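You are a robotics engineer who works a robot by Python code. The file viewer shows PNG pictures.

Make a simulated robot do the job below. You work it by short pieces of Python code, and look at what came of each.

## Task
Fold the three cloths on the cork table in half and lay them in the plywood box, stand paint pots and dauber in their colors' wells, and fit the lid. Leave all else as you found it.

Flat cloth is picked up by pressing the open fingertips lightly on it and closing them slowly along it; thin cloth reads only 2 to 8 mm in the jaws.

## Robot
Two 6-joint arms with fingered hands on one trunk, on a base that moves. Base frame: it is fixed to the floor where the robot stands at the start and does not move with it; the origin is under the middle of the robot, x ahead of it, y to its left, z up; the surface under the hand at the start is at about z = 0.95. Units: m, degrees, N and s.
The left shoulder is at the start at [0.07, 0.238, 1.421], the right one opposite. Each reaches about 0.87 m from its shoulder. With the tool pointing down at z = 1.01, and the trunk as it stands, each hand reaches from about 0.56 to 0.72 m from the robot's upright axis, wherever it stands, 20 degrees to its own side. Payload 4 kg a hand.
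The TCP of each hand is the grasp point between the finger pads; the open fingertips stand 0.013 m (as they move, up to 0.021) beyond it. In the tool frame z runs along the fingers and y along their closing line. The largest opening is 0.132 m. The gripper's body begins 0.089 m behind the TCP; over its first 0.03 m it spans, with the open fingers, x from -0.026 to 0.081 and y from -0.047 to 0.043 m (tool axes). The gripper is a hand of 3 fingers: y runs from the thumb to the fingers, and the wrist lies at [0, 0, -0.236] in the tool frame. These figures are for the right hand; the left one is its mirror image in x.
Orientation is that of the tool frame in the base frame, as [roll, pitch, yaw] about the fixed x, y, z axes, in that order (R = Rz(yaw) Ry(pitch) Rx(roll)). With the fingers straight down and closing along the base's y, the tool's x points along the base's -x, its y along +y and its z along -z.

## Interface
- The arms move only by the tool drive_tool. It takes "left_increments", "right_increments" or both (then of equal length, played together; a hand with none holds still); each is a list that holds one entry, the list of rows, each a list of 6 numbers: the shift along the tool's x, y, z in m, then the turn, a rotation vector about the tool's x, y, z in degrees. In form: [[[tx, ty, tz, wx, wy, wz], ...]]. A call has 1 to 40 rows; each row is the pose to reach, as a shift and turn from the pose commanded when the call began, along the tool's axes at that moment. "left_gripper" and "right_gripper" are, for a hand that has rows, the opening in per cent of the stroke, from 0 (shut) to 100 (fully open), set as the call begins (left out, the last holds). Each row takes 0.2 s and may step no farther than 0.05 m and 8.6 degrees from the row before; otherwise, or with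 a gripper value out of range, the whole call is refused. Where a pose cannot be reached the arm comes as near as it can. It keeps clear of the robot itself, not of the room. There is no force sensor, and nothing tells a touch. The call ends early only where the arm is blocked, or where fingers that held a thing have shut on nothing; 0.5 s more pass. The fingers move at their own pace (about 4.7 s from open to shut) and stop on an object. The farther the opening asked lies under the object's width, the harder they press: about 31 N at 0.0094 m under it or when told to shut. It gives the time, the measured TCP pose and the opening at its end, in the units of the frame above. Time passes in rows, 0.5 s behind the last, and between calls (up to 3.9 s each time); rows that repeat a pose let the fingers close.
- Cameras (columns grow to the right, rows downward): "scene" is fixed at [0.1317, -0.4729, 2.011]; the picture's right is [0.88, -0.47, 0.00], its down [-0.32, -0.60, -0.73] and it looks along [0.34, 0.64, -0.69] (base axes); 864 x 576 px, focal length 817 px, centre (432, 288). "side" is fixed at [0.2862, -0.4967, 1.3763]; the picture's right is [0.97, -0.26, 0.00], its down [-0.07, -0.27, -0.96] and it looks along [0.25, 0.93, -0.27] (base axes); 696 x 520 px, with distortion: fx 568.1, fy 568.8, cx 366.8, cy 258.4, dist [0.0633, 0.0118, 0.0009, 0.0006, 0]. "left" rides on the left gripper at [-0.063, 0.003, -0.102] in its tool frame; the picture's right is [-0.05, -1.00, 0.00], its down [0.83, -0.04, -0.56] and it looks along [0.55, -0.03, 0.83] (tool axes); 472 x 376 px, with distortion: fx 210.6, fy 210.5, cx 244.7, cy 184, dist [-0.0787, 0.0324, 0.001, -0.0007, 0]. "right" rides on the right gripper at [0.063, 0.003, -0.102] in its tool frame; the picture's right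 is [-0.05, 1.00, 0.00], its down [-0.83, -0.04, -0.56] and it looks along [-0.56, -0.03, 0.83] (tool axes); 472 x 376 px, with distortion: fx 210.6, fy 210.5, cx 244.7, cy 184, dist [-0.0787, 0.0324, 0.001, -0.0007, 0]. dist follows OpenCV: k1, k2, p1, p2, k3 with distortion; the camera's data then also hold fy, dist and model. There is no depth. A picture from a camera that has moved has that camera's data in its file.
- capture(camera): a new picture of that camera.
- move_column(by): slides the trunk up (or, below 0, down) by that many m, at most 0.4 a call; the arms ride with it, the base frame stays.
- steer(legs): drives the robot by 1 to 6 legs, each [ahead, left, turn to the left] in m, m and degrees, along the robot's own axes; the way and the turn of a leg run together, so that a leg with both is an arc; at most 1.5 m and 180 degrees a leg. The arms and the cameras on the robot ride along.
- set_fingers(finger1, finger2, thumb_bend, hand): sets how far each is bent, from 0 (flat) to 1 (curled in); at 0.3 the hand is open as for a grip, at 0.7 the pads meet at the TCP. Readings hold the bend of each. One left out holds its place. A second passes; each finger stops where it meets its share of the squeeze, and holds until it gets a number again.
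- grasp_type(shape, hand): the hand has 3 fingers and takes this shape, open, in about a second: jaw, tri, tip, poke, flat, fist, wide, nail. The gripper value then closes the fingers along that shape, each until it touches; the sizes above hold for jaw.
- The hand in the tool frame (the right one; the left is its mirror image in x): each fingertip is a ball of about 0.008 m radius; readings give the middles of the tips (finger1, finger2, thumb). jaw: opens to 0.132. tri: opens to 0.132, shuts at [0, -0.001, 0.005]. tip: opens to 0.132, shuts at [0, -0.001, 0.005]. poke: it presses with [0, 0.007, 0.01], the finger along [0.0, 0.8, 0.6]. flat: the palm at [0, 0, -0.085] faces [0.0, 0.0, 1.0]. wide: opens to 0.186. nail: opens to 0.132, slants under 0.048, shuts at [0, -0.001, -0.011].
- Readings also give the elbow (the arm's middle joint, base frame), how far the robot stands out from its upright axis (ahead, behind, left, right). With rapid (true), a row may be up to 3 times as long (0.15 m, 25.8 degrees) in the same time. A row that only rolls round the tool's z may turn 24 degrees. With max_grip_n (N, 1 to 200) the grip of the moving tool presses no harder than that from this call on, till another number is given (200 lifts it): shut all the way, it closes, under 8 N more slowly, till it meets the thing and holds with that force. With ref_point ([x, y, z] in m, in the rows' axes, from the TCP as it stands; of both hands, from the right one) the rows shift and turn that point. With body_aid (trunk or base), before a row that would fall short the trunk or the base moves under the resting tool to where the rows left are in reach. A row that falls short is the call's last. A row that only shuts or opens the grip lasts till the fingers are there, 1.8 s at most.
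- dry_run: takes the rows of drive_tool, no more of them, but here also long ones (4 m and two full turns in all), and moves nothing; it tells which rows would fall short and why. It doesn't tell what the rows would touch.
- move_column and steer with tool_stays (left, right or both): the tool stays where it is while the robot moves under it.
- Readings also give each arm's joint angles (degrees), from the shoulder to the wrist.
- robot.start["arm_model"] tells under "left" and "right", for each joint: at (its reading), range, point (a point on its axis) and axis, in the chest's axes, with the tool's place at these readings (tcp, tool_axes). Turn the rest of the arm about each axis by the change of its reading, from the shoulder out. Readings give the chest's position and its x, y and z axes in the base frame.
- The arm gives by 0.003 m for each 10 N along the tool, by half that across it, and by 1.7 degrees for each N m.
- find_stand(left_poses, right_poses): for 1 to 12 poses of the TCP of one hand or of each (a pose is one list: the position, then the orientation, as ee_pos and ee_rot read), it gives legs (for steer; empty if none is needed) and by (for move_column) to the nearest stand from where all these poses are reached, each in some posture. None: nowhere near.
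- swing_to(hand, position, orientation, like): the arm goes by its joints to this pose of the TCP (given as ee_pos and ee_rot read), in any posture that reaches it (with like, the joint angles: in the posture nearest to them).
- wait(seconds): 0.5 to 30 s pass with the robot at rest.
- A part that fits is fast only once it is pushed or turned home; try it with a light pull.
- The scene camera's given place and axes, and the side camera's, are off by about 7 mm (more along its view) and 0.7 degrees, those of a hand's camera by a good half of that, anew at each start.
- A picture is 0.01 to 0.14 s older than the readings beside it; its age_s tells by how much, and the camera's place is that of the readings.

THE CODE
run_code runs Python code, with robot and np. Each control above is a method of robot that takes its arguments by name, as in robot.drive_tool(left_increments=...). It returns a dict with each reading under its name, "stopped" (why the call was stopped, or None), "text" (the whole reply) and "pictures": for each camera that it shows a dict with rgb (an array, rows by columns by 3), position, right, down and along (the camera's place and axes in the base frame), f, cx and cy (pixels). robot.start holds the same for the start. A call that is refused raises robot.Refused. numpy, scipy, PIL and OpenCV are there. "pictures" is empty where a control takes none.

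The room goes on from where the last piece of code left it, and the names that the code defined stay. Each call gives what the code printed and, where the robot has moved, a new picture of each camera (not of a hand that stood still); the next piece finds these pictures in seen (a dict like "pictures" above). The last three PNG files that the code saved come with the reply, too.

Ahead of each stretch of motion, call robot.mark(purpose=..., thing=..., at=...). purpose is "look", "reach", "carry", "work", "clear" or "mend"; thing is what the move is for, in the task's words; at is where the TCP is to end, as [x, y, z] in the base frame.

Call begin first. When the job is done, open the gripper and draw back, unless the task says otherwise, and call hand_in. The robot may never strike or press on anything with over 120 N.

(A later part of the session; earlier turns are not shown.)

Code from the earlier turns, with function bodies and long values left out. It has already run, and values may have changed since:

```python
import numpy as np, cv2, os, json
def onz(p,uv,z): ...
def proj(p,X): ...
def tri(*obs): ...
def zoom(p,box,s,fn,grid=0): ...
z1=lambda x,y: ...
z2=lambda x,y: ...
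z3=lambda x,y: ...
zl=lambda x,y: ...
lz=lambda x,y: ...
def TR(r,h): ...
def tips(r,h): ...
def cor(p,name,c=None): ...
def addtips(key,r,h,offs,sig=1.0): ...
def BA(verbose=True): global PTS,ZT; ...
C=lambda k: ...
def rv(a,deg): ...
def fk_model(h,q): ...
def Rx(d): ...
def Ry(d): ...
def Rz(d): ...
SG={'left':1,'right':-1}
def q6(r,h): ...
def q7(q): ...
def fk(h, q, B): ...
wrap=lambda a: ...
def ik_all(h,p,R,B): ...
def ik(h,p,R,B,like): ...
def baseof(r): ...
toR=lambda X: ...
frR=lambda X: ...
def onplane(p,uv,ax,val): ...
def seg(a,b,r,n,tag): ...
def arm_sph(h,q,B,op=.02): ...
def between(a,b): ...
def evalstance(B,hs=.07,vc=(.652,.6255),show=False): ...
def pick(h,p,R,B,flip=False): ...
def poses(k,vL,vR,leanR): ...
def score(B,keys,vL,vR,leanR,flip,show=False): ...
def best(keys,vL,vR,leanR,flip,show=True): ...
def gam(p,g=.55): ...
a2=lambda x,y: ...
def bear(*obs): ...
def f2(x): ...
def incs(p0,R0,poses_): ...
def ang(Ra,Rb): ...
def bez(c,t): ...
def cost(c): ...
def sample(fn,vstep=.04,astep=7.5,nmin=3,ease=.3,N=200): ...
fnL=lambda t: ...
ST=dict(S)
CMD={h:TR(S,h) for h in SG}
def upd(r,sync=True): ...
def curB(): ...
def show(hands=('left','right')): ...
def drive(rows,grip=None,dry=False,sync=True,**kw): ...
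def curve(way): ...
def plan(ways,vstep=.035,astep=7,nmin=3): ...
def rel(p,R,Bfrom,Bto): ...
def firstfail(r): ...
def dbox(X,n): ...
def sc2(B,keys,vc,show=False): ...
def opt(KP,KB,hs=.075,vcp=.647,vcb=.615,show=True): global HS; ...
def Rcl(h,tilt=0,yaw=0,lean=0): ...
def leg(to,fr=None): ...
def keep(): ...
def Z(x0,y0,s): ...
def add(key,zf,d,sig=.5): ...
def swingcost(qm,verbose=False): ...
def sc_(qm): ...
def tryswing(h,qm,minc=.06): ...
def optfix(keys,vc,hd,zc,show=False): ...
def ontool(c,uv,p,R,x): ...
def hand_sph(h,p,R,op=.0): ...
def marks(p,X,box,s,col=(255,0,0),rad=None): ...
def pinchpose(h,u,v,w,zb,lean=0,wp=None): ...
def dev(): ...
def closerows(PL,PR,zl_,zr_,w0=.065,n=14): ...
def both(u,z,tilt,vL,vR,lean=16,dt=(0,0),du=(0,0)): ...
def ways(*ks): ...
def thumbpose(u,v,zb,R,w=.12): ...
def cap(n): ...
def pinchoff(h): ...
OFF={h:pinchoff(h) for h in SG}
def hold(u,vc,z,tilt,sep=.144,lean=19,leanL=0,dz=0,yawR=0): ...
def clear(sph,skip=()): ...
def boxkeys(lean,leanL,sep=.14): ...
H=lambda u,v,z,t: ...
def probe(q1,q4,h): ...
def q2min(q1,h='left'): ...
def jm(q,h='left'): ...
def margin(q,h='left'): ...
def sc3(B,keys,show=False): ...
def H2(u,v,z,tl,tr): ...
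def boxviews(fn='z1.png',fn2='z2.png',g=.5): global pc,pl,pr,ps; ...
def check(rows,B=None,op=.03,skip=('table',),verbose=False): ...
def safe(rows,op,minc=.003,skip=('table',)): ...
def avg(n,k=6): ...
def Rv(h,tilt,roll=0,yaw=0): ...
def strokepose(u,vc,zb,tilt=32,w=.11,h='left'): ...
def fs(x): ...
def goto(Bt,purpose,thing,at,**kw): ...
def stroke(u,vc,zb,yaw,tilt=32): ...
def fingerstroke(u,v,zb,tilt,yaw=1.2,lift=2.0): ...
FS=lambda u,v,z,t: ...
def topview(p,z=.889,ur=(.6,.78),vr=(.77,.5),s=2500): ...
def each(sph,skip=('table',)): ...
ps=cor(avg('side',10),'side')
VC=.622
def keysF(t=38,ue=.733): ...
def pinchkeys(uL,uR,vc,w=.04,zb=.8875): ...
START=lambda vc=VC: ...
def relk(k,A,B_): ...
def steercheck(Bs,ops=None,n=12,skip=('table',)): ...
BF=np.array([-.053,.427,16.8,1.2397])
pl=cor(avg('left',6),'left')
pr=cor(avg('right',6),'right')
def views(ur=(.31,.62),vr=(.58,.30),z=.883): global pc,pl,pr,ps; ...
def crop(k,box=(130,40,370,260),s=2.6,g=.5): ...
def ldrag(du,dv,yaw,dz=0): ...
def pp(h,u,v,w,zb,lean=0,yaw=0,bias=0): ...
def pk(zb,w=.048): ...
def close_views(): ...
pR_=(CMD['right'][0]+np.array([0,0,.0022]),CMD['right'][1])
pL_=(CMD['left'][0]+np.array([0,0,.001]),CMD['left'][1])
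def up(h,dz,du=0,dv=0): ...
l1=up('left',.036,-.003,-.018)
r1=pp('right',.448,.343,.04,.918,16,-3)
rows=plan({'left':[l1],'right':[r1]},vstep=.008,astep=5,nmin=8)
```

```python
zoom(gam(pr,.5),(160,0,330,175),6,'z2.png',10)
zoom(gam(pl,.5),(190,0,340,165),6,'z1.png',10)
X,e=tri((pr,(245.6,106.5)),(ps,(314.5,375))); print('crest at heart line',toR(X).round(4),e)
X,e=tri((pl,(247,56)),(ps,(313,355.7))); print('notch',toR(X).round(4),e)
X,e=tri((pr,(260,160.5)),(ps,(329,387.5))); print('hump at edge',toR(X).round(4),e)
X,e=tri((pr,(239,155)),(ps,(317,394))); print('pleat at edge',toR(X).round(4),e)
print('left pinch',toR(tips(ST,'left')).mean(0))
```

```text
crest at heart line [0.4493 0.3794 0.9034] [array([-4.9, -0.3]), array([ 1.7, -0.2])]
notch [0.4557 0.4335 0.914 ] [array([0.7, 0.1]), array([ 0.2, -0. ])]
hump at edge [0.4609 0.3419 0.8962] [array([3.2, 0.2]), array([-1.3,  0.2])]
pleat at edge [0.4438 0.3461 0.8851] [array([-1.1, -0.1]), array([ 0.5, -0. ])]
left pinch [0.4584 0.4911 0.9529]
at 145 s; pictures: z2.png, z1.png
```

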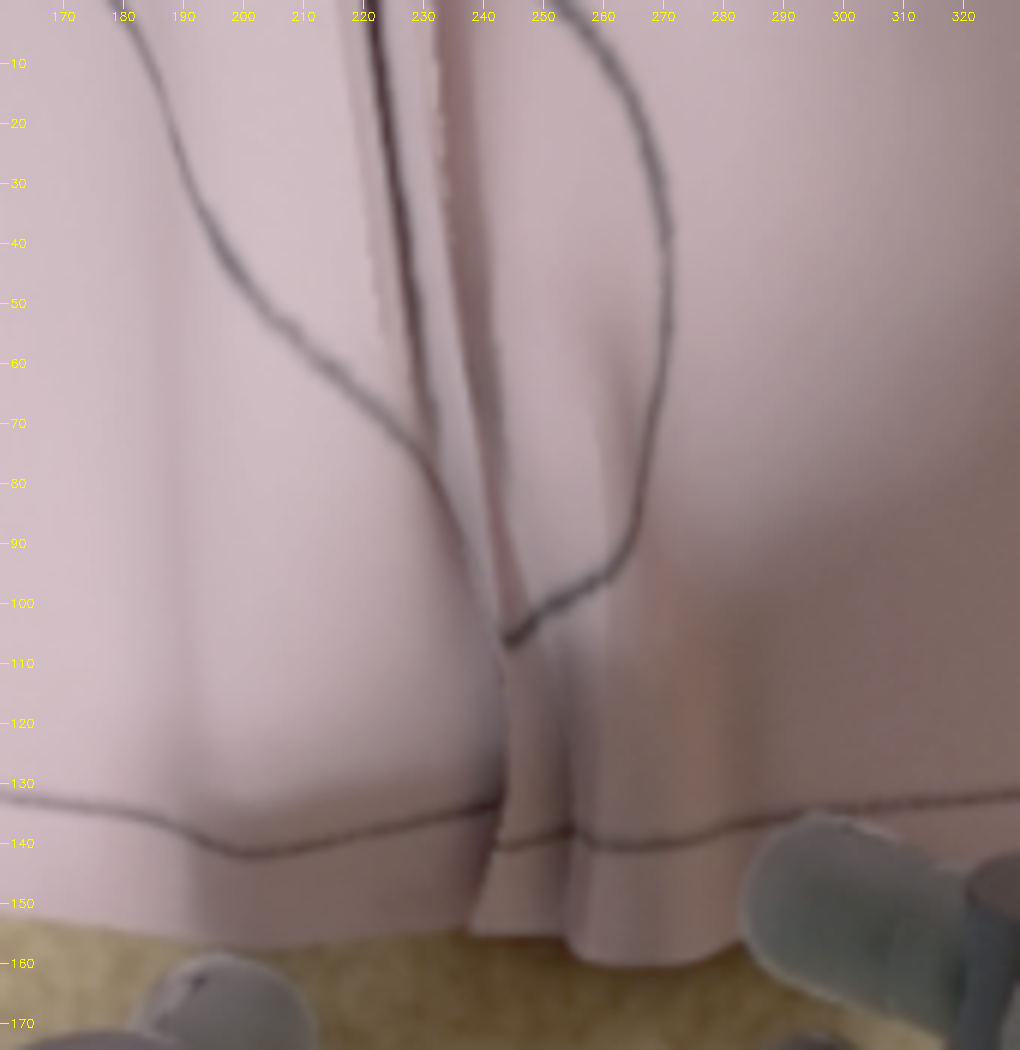

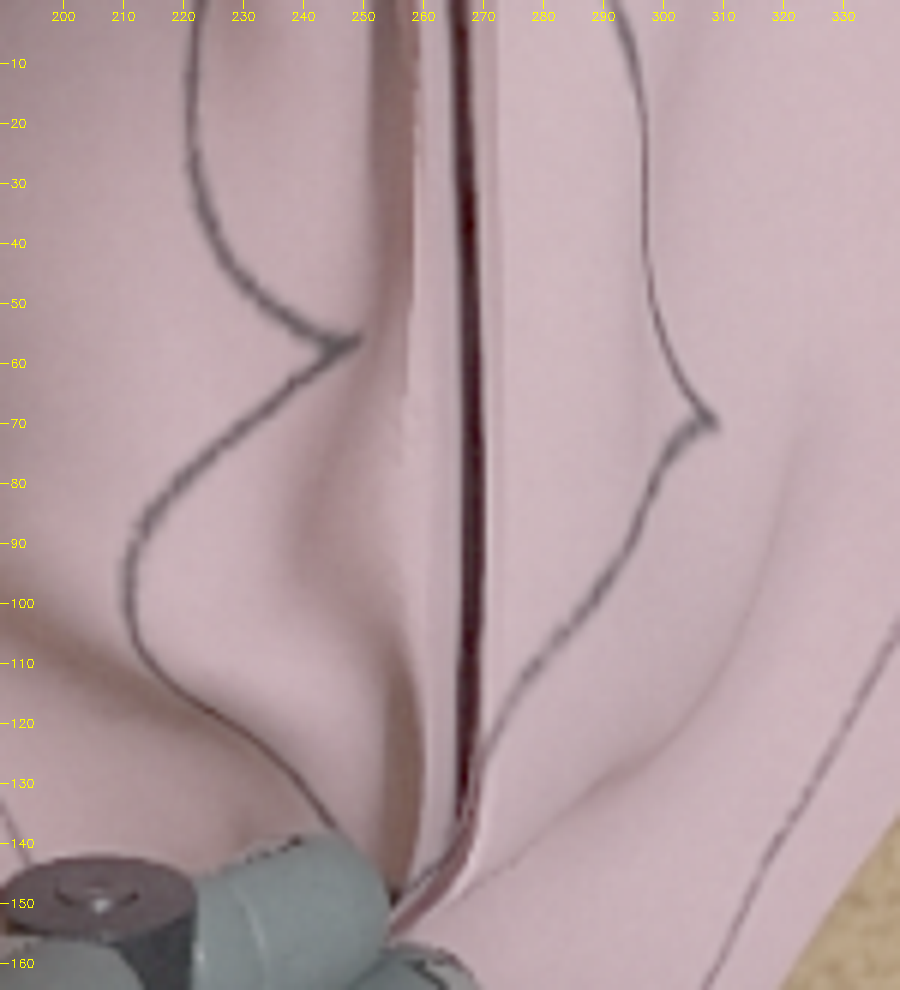

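```python
def thumbpose(h,u,v,z,w,tilt,lean,yaw=0):
    R=Rcl(h,tilt,yaw,lean); return frR([u,v,z])-R@np.array([0,-(w/2+.009),.0043]),R
for lean,tilt,yaw in((18,12,-3),(22,14,-3),(25,15,-3),(25,15,3),(28,16,0)):
    o=[]
    for u in(.412,.44):
        p,R=thumbpose('right',u,.377,.889,.036,tilt,lean,yaw); q=pick('right',p,R,curB())
        o.append((q.round(0),round(margin(q,'right'),1),between(arm_sph('left',q6(ST,'left'),curB(),0),arm_sph('right',q,curB(),.036))))
    f=lambda y,x:toR(p+R@np.array([x,y,.005])).round(4)
    print(lean,tilt,yaw,o,f(.026,-.012),f(-.009,-.012),f(-.009,.012))
for le in(24,27,30):
    k=hold(.6,.6,1.,45,.132,le,3); print(le,between(*[hand_sph(h,*k[h],0) for h in SG]))
```

```text
18 12 -3 [(array([ 33., -23.,  81.,  -8., -97.,  23.]), np.float64(-6.7), (0.026, 'cam', 'cam')), (array([ 39., -20.,  74.,  -5., -95.,  24.]), np.float64(-2.0), (0.0159, 'cam', 'cam'))] [0.4921 0.3631 0.8957] [0.4579 0.3648 0.8885] [0.4576 0.3877 0.8957]
22 14 -3 [(array([ 31., -22.,  85.,  -5., -95.,  21.]), np.float64(-6.7), (0.0315, 'cam', 'cam')), (array([ 36., -19.,  78.,  -1., -93.,  23.]), np.float64(-2.0), (0.0198, 'cam', 'cam'))] [0.492  0.3634 0.8968] [0.4581 0.3652 0.8884] [0.4571 0.3875 0.8971]
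25 15 -3 [(array([ 29., -21.,  87.,  -1., -94.,  20.]), np.float64(-6.1), (0.0358, 'cam', 'cam')), (array([ 34., -18.,  80.,   2., -91.,  22.]), np.float64(-1.5), (0.0238, 'cam', 'cam'))] [0.492  0.3637 0.8972] [0.4583 0.3654 0.8881] [0.4568 0.3873 0.8979]
25 15 3 [(array([ 31., -19.,  85.,   3., -95.,  16.]), np.float64(-4.0), (0.0369, 'cam', 'cam')), (array([ 36., -16.,  77.,   6., -92.,  17.]), np.float64(0.4), (0.0245, 'cam', 'cam'))] [0.4932 0.3692 0.8972] [0.4594 0.3674 0.8881] [0.4556 0.389  0.8979]
28 16 0 [(array([ 28., -19.,  88.,   4., -93.,  17.]), np.float64(-4.3), (0.0412, 'cam', 'cam')), (array([ 33., -16.,  80.,   8., -90.,  18.]), np.float64(0.1), (0.0288, 'cam', 'cam'))] [0.4927 0.3667 0.8976] [0.459  0.3667 0.888 ] [0.4559 0.3879 0.8988]
24 (0.0115, 'cam', 'cam')
27 (0.0177, 'cam', 'cam')
30 (0.0239, 'cam', 'cam')
at 145 s; pictures: none, as the robot has not moved
```

```python
B0=curB()
for du,dv in((0,.04),(-.012,.035),(-.015,.045)):
    B=B0+np.r_[frR([du,dv,0])[:2],0,0]; ql=pick('left',*CMD['left'],B); print(du,dv,'left',ql.round(0),round(margin(ql,'left'),1))
    for lean,tilt,yaw in((22,14,-2),):
        for u in(.412,.44):
            p,R=thumbpose('right',u,.377,.889,.036,tilt,lean,yaw); q=pick('right',p,R,B); print('   ',q.round(0),round(margin(q,'right'),1))
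    k=relk(hold(.708,VC,1.,51,.132,27,3),BF,B); print('   start at',[toR(k[h][0]+k[h][1]@OFF[h]).round(3) for h in SG])
```

```text
0 0.04 left [  65.  -20.   40.   -9. -105.   -4.] 2.2
    [ 29. -17.  90.   1. -99.  19.] -2.2
    [ 33. -14.  83.   4. -96.  20.] 2.0
   start at [array([0.572, 0.547, 1.   ]), array([0.573, 0.415, 1.   ])]
-0.012 0.035 left [  70.  -19.   30.   -6. -100.   -3.] 4.4
    [ 31. -16.  87.   1. -97.  20.] -0.9
    [ 36. -14.  79.   4. -95.  21.] 3.2
   start at [array([0.56 , 0.542, 1.   ]), array([0.561, 0.41 , 1.   ])]
-0.015 0.045 left [ 72. -19.  26.  -6. -98.  -2.] 3.7
    [ 31. -15.  87.   3. -98.  20.] 0.7
    [ 36. -12.  80.   6. -95.  21.] 4.6
   start at [array([0.557, 0.552, 1.   ]), array([0.558, 0.42 , 1.   ])]
at 145 s; pictures: none, as the robot has not moved
```

```python
B1=B0+np.r_[frR([-.016,.048,0])[:2],0,0]
goto(B1,'mend','pink cloth',CMD['right'][0],tool_stays='both'); show()
for u in(.412,.44):
    p,R=thumbpose('right',u,.377,.889,.036,14,22,-2); q=pick('right',p,R,curB()); print('   ',q.round(0),round(margin(q,'right'),1))
views()
```

```text
leg [-0.0034721220514365484, 0.05047716680302023, 0.0]
t 147.6 stopped None base [-0.2005, 0.2876, 17.0] chest [-0.1987  0.2876 16.9127  1.2397]
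  left room [0.458  0.4926 0.9573] z-axis [ 0.014 -0.001 -1.   ] y-axis [ 0.997 -0.082  0.014] open 0.0 q [ 75.3 -19.3  20.1  -4.9 -95.2  -1. ] tips [[-0.0125, 0.0058, 0.0057], [0.0118, 0.004, 0.0049], [0.0003, -0.0038, 0.0046]]
  right room [0.4484 0.3424 0.9243] z-axis [ 0.084  0.27  -0.959] y-axis [ 0.996 -0.055  0.072] open 0.0421 q [  41.7   -9.2   77.7    6.5 -109.4   25.4] tips [[0.0125, 0.0283, 0.0059], [-0.0121, 0.0278, 0.0047], [0.0002, -0.0302, 0.004]]
    [ 31. -14.  87.   4. -98.  20.] 1.4
    [ 36. -12.  80.   6. -95.  21.] 5.2
at 148 s; pictures: scene, side, z1.png
```

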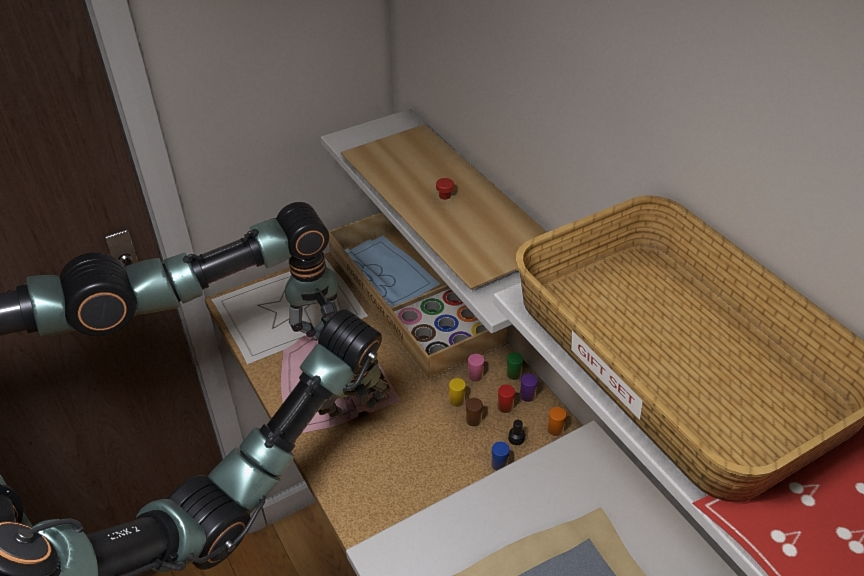

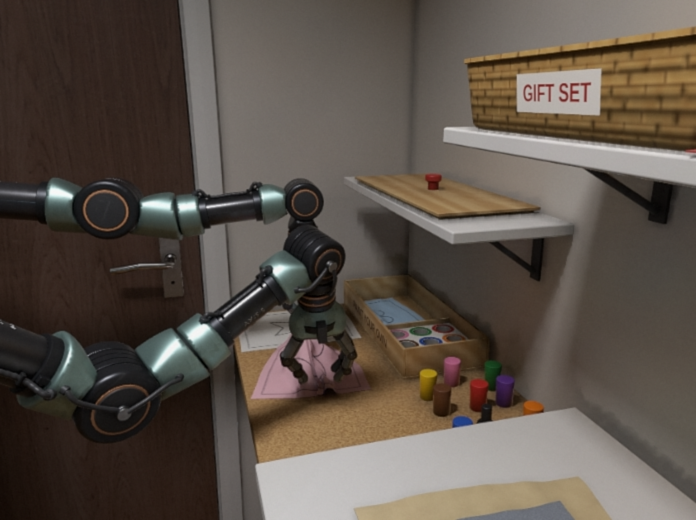

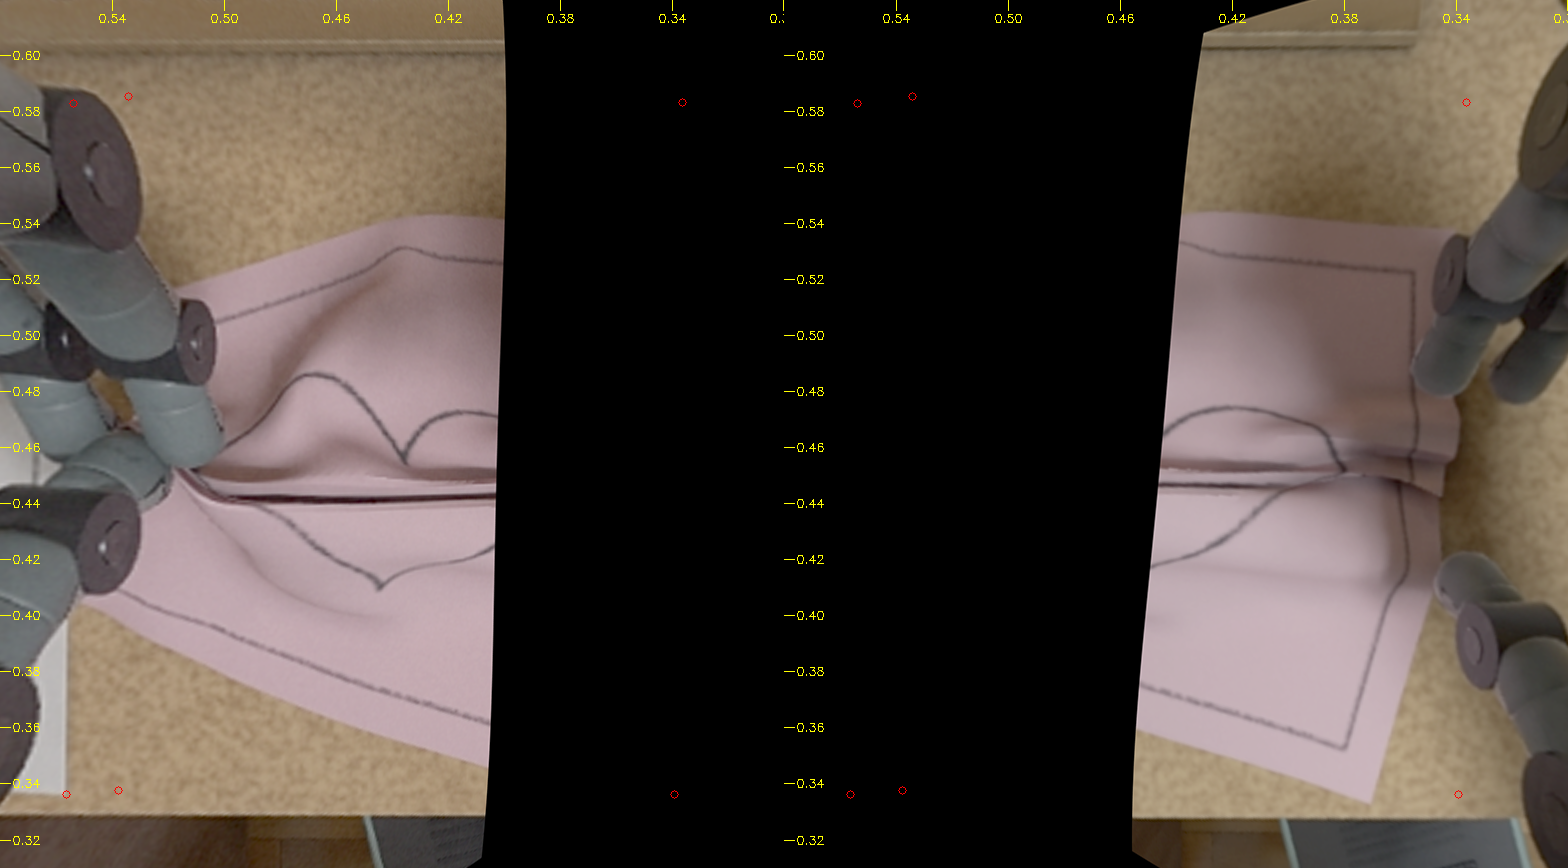

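```python
TP=lambda u,v,z,t=14,le=22:thumbpose('right',u,v,z,.042,t,le,-2)
r1=plan({'right':[TP(.412,.368,.908,11,21),TP(.411,.377,.8905)]},vstep=.014,astep=5)['right']
rows={'right':r1+[TP(.4115,.377,.8885),TP(.416,.377,.8885),TP(.423,.377,.8885),TP(.430,.377,.8885),TP(.435,.377,.8885),TP(.437,.377,.8885)]}
if safe(rows,.042):
    robot.mark(purpose='mend',thing='pink cloth',at=[float(x) for x in rows['right'][-1][0]])
    drive(rows,sync=False); show(); dev(); keep(); close_views()
    zoom(gam(ps,.55),(240,300,410,415),8,'z3.png',10)
```

```text
rows 12 {'right': [(0.0861, 'bfront', 'finger', 11), (1.7, 5, array([ 31., -14.,  87.,   4., -98.,  20.]))]} between (0.0178, 'cam', 'cam', 1)
t 150.9 stopped None base [-0.2004, 0.2877, 17.0] chest [-0.1989  0.2874 16.9111  1.2397]
  left room [0.4577 0.4925 0.957 ] z-axis [ 0.014 -0.001 -1.   ] y-axis [ 0.997 -0.082  0.014] open 0.0 q [ 74.9 -19.3  20.7  -5.  -95.4  -1.1] tips [[-0.0125, 0.0058, 0.0057], [0.0118, 0.004, 0.0049], [0.0003, -0.0038, 0.0046]]
  right room [0.4656 0.3743 0.9017] z-axis [ 0.237  0.369 -0.899] y-axis [ 0.97  -0.037  0.241] open 0.0408 q [ 36.2 -11.4  79.7   6.3 -95.3  20.7] tips [[0.0125, 0.0283, 0.0059], [-0.0125, 0.0265, 0.0051], [0.0002, -0.0282, 0.0029]]
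   left meas-cmd mm [-0.3 -0.1 -0.3] deg [0. 0. 0.] tips [[0.4626, 0.4795, 0.9514], [0.4627, 0.5039, 0.9522], [0.454, 0.4931, 0.9523]]
   right meas-cmd mm [ 0.5 -0.1  2.1] deg [ 0.2  0.1 -0.2] tips [[0.4937, 0.3871, 0.9078], [0.4932, 0.3636, 0.8989], [0.4389, 0.3766, 0.8924]]
kept 27 ['scene', 'right', 'left', 'side']
at 151 s; pictures: scene, right, side, z1.png, z2.png, z3.png
```

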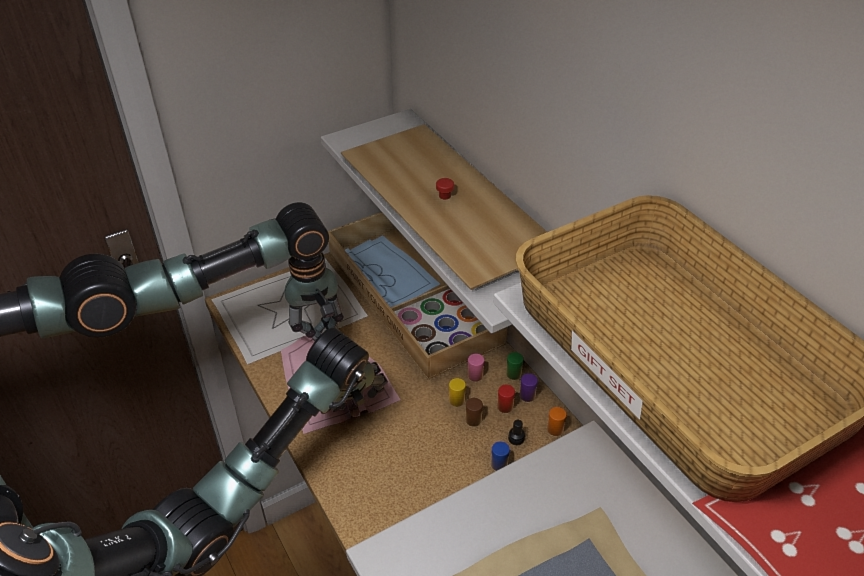

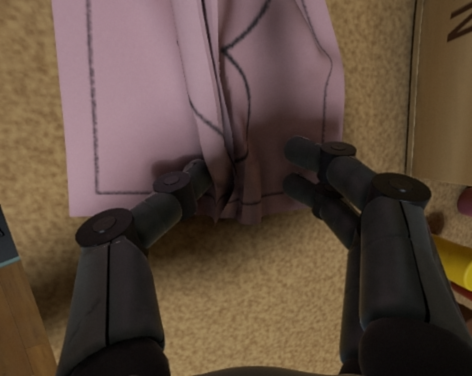

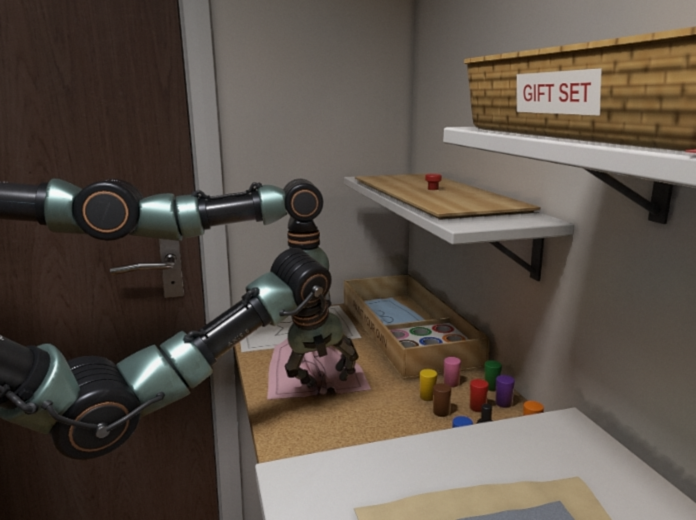

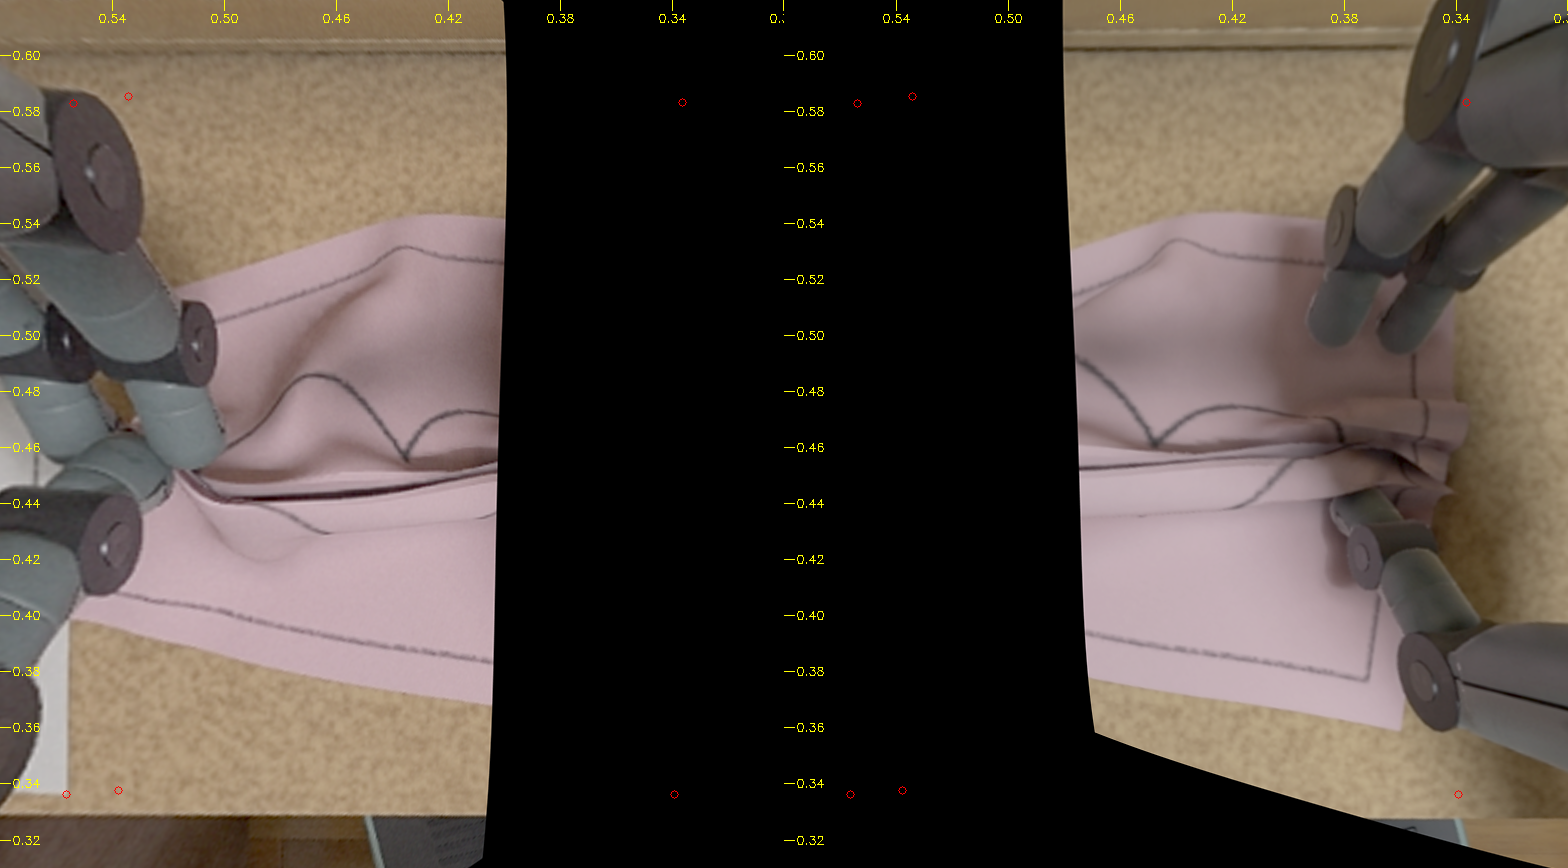

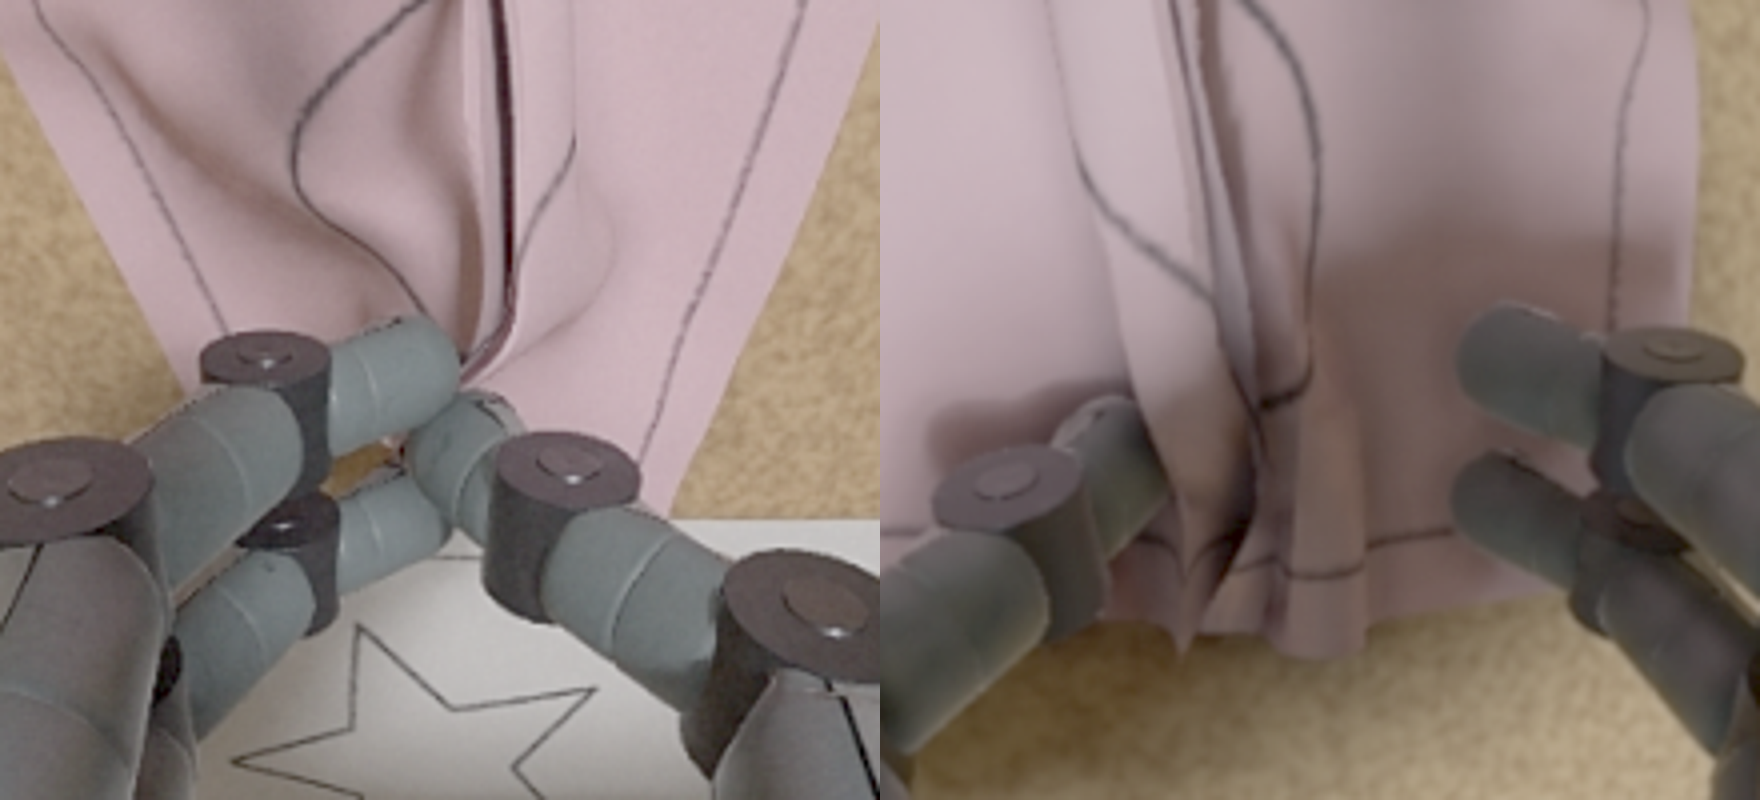

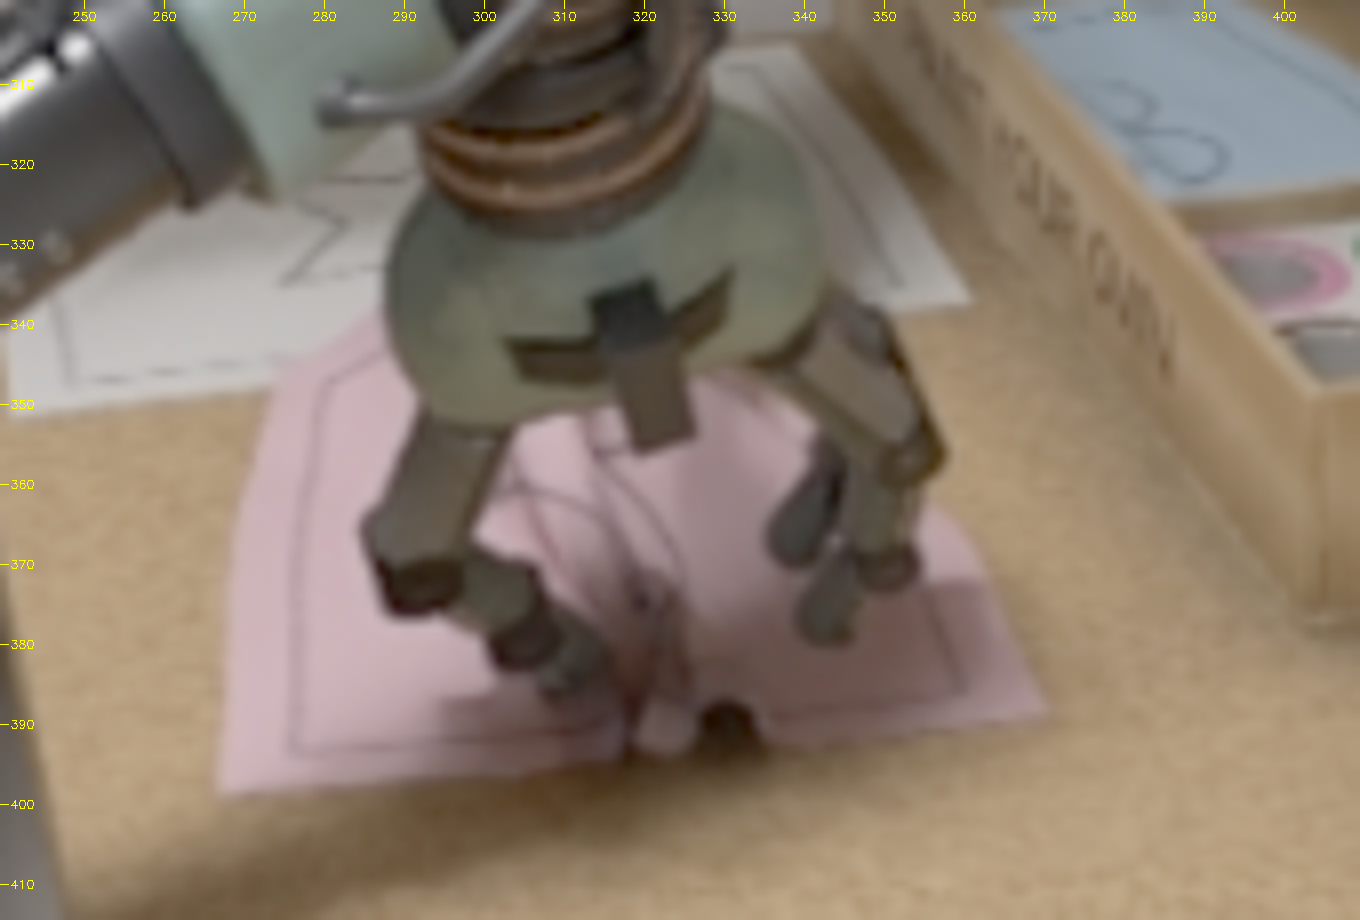

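```python
robot.mark(purpose='reach',thing='pink cloth',at=[float(x) for x in CMD['right'][0]])
r=robot.set_fingers(finger1=.8,finger2=.8,hand='right'); upd(r,False); dev(); print(ST['right_bend'],ST['right_fingertips'],ST['right_opening']); close_views()
zoom(gam(ps,.55),(240,300,410,415),8,'z3.png',10)
```

```text
left meas-cmd mm [-0.5 -0.3 -0.1] deg [-0.  -0.1  0. ] tips [[0.4624, 0.4793, 0.9516], [0.4625, 0.5037, 0.9524], [0.4538, 0.4929, 0.9525]]
   right meas-cmd mm [ 0.7 -0.4  3.1] deg [ 0.2 -0.  -0.2] tips [[0.4562, 0.3831, 0.9132], [0.4573, 0.3604, 0.904], [0.4387, 0.376, 0.892]]
[0.8, 0.8, 0.58] [[0.0128, -0.0071, -0.0084], [-0.0117, -0.0074, -0.0082], [-0.0006, -0.0289, 0.0039]] 0.0125
at 153 s; pictures: scene, right, side, z1.png, z2.png, z3.png
```

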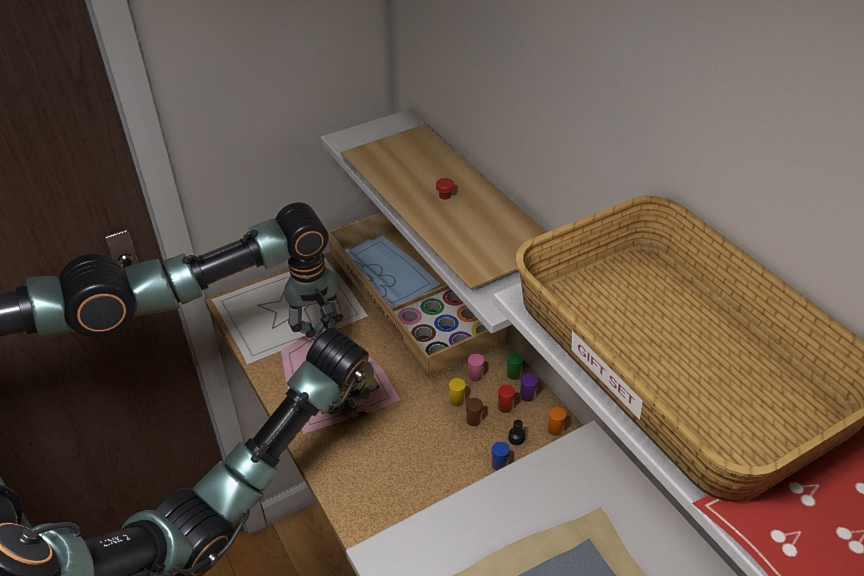

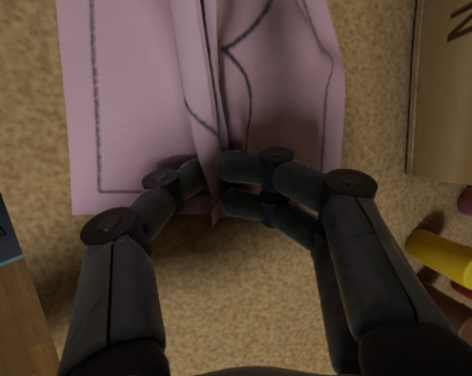

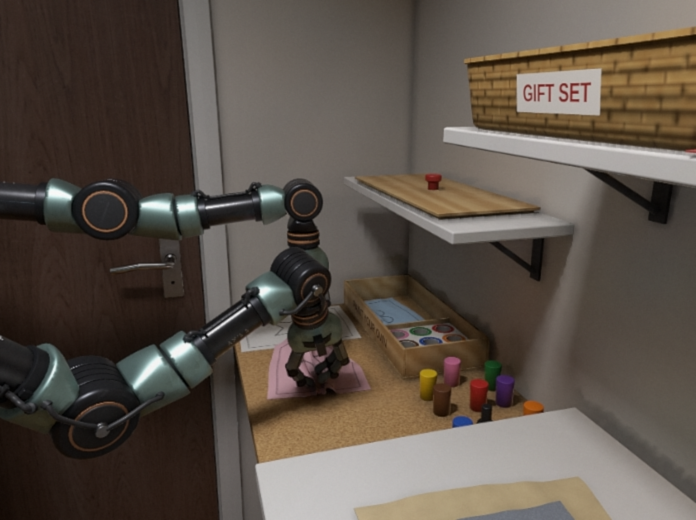

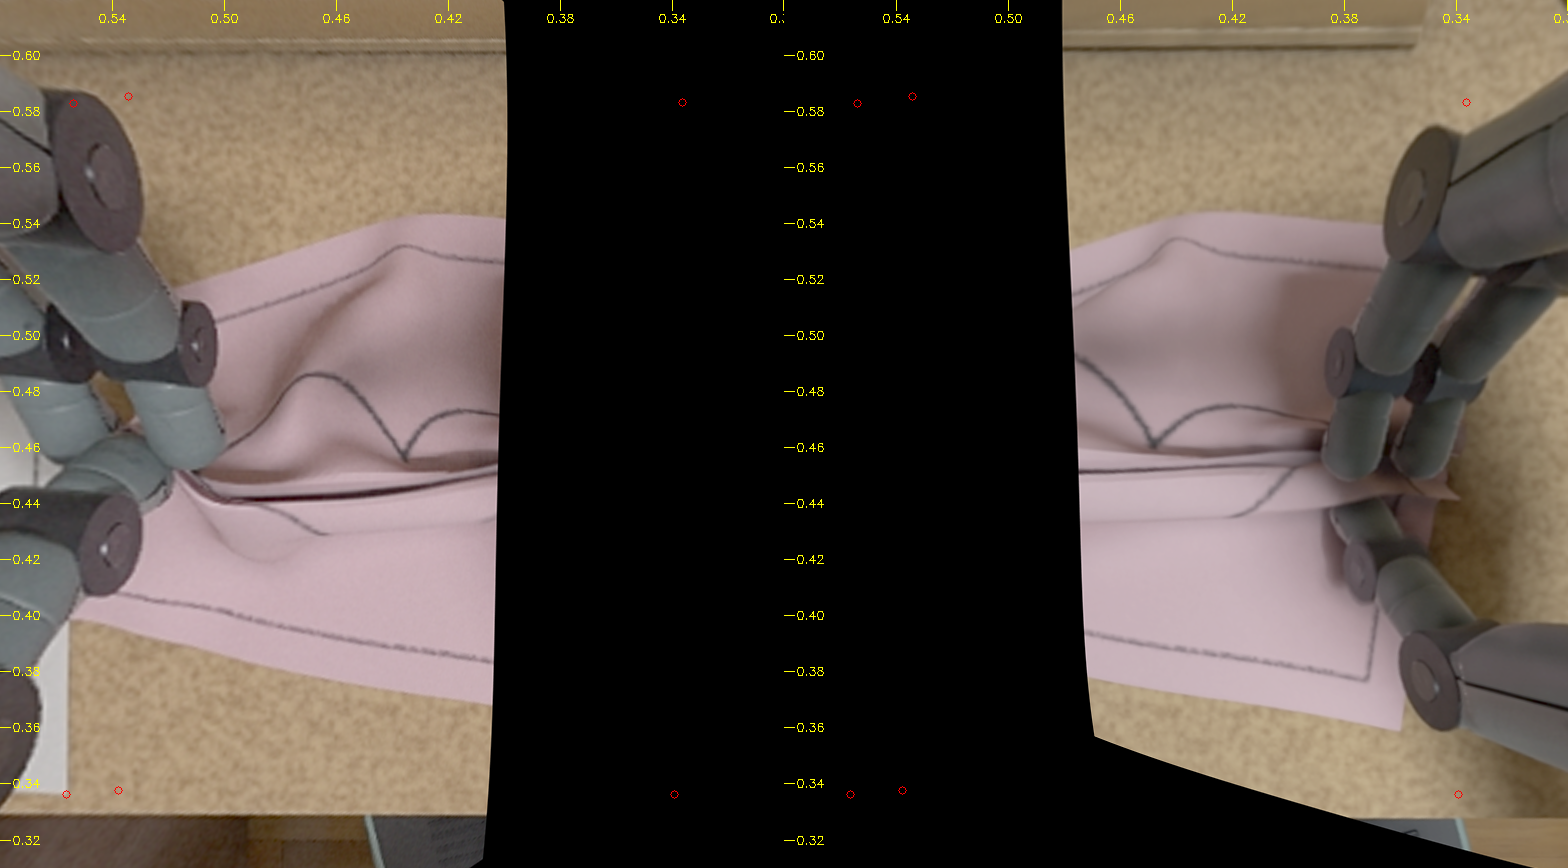

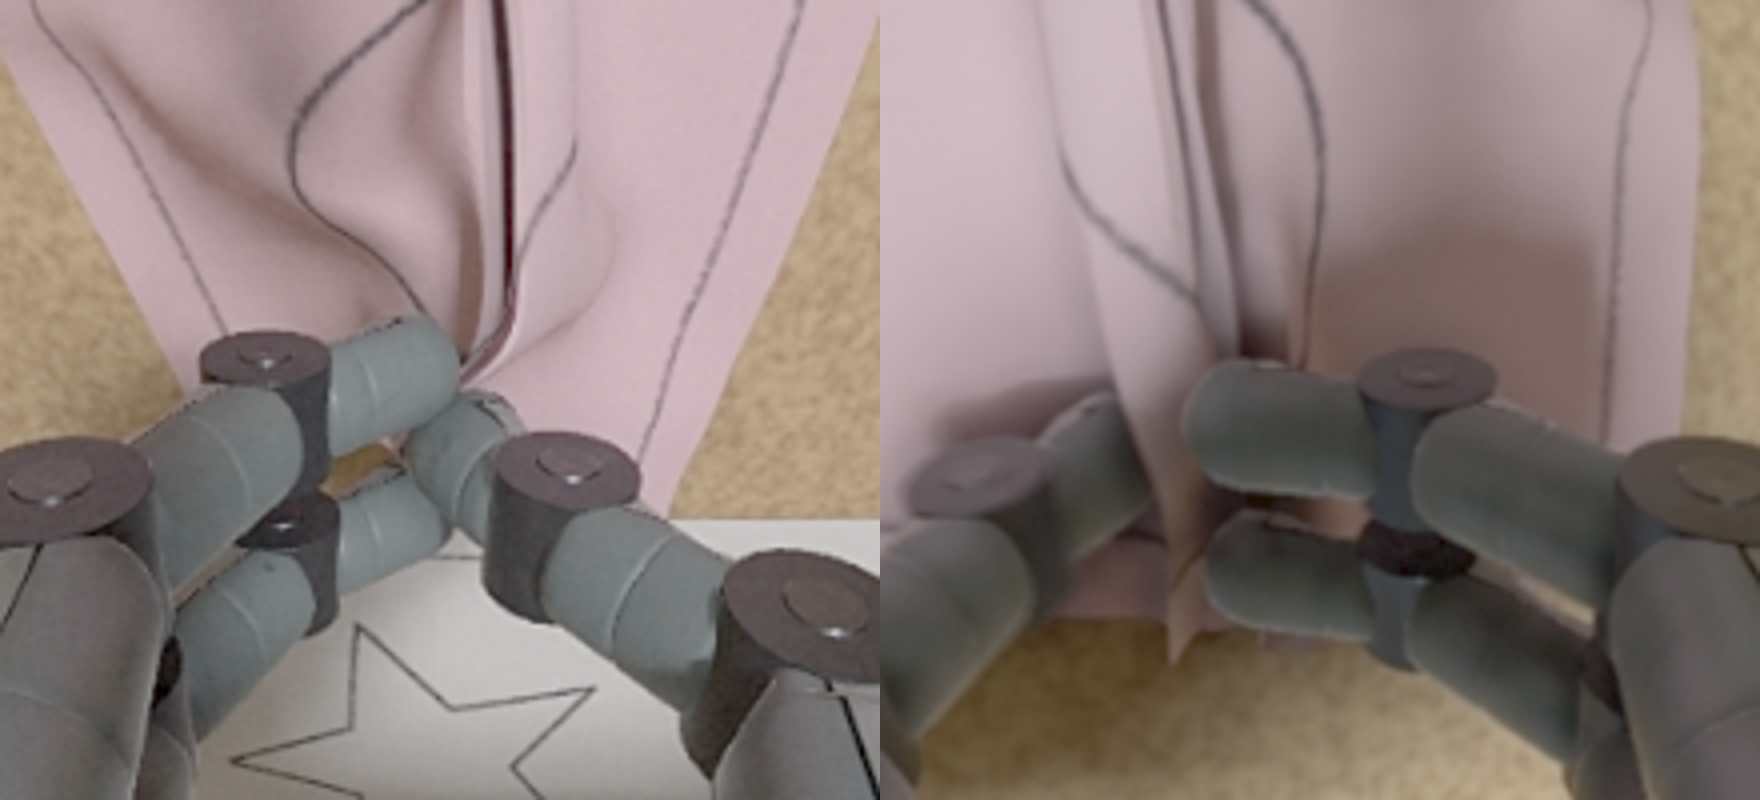

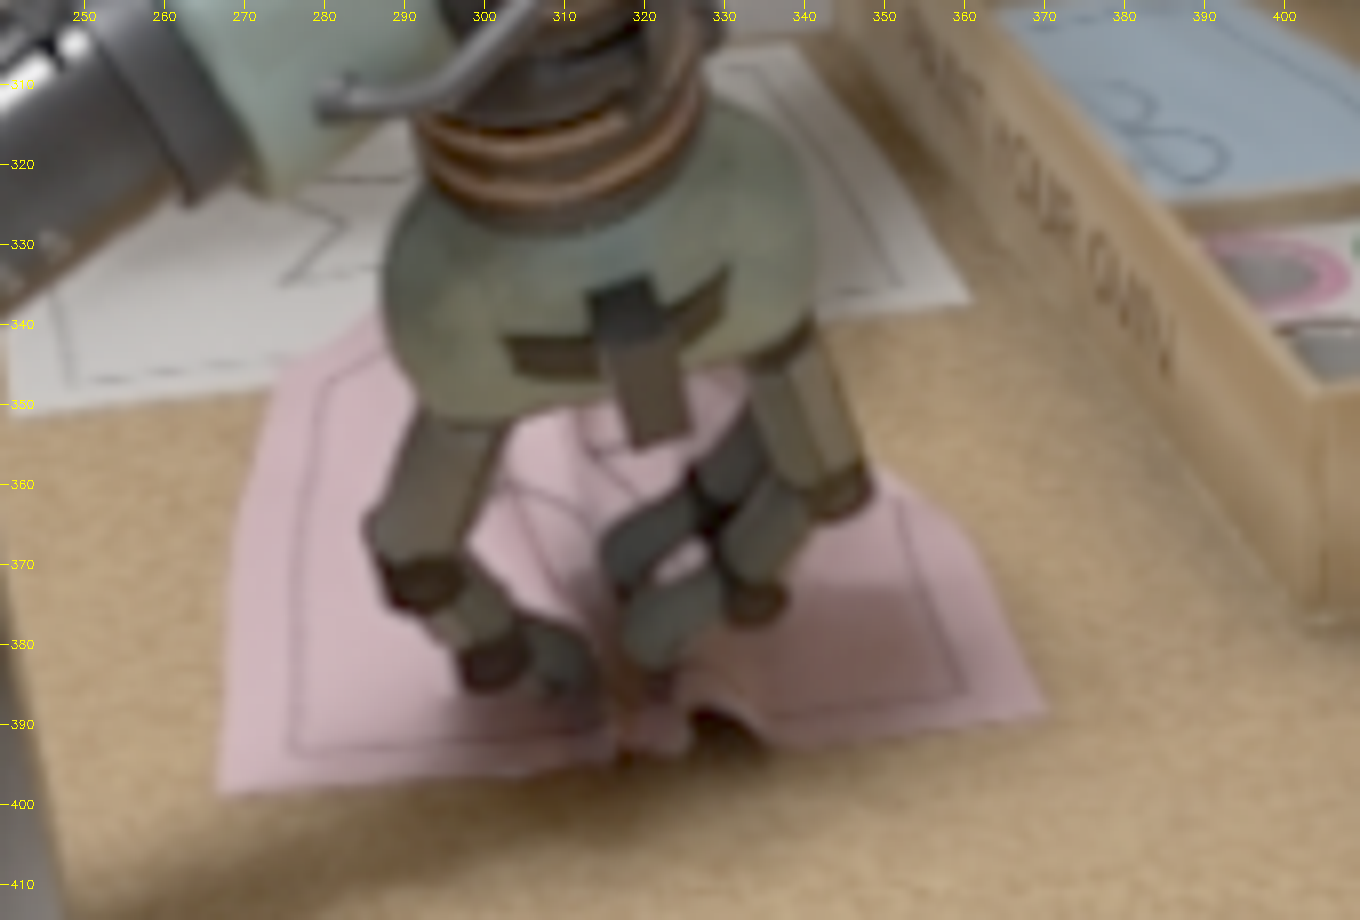

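```python
def cpose(h,u,v,z,tilt,lean,yaw=0):
    R=Rcl(h,tilt,yaw,lean); return frR([u,v,z])-R@np.array([0,0,.0046]),R
a=cpose('right',.463,.376,.899,13,21.5,-2); b=cpose('right',.457,.376,.8975,11.5,21,-2); c=cpose('right',.453,.376,.895,10,20,-2)
rows={'right':[a,b,b,c,c]}
if safe(rows,.022):
    robot.mark(purpose='mend',thing='pink cloth',at=[float(x) for x in c[0]])
    drive(rows,grip={'right':.023},sync=False); show(('right',)); dev(); close_views()
    zoom(gam(ps,.55),(240,300,410,415),8,'z3.png',10)
```

```text
rows 5 {'right': [(0.0926, 'bfront', 'finger', 0), (4.8, 4, array([ 37., -12.,  79.,   5., -99.,  22.]))]} between (0.0162, 'cam', 'cam', 0)
t 154.4 stopped None base [-0.2006, 0.2877, 17.0] chest [-0.1998  0.2874 16.9182  1.2396]
  right room [0.4514 0.3745 0.9014] z-axis [ 0.169  0.34  -0.925] y-axis [ 0.985 -0.033  0.168] open 0.0346 q [ 37.4 -12.1  78.5   5.5 -99.8  22.4] tips [[0.0117, 0.0188, 0.0052], [-0.012, 0.0194, 0.0051], [0.0004, -0.0342, 0.0034]]
   left meas-cmd mm [-1.1 -0.2  0. ] deg [-0.  -0.1  0. ] tips [[0.4618, 0.4795, 0.9517], [0.4619, 0.5038, 0.9525], [0.4532, 0.493, 0.9526]]
   right meas-cmd mm [-0.8  0.1  2.1] deg [0.2 0.3 0.1] tips [[0.4705, 0.3867, 0.9037], [0.4717, 0.3643, 0.8959], [0.4183, 0.3772, 0.8926]]
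at 156 s; pictures: scene, right, side, z1.png, z2.png, z3.png
```

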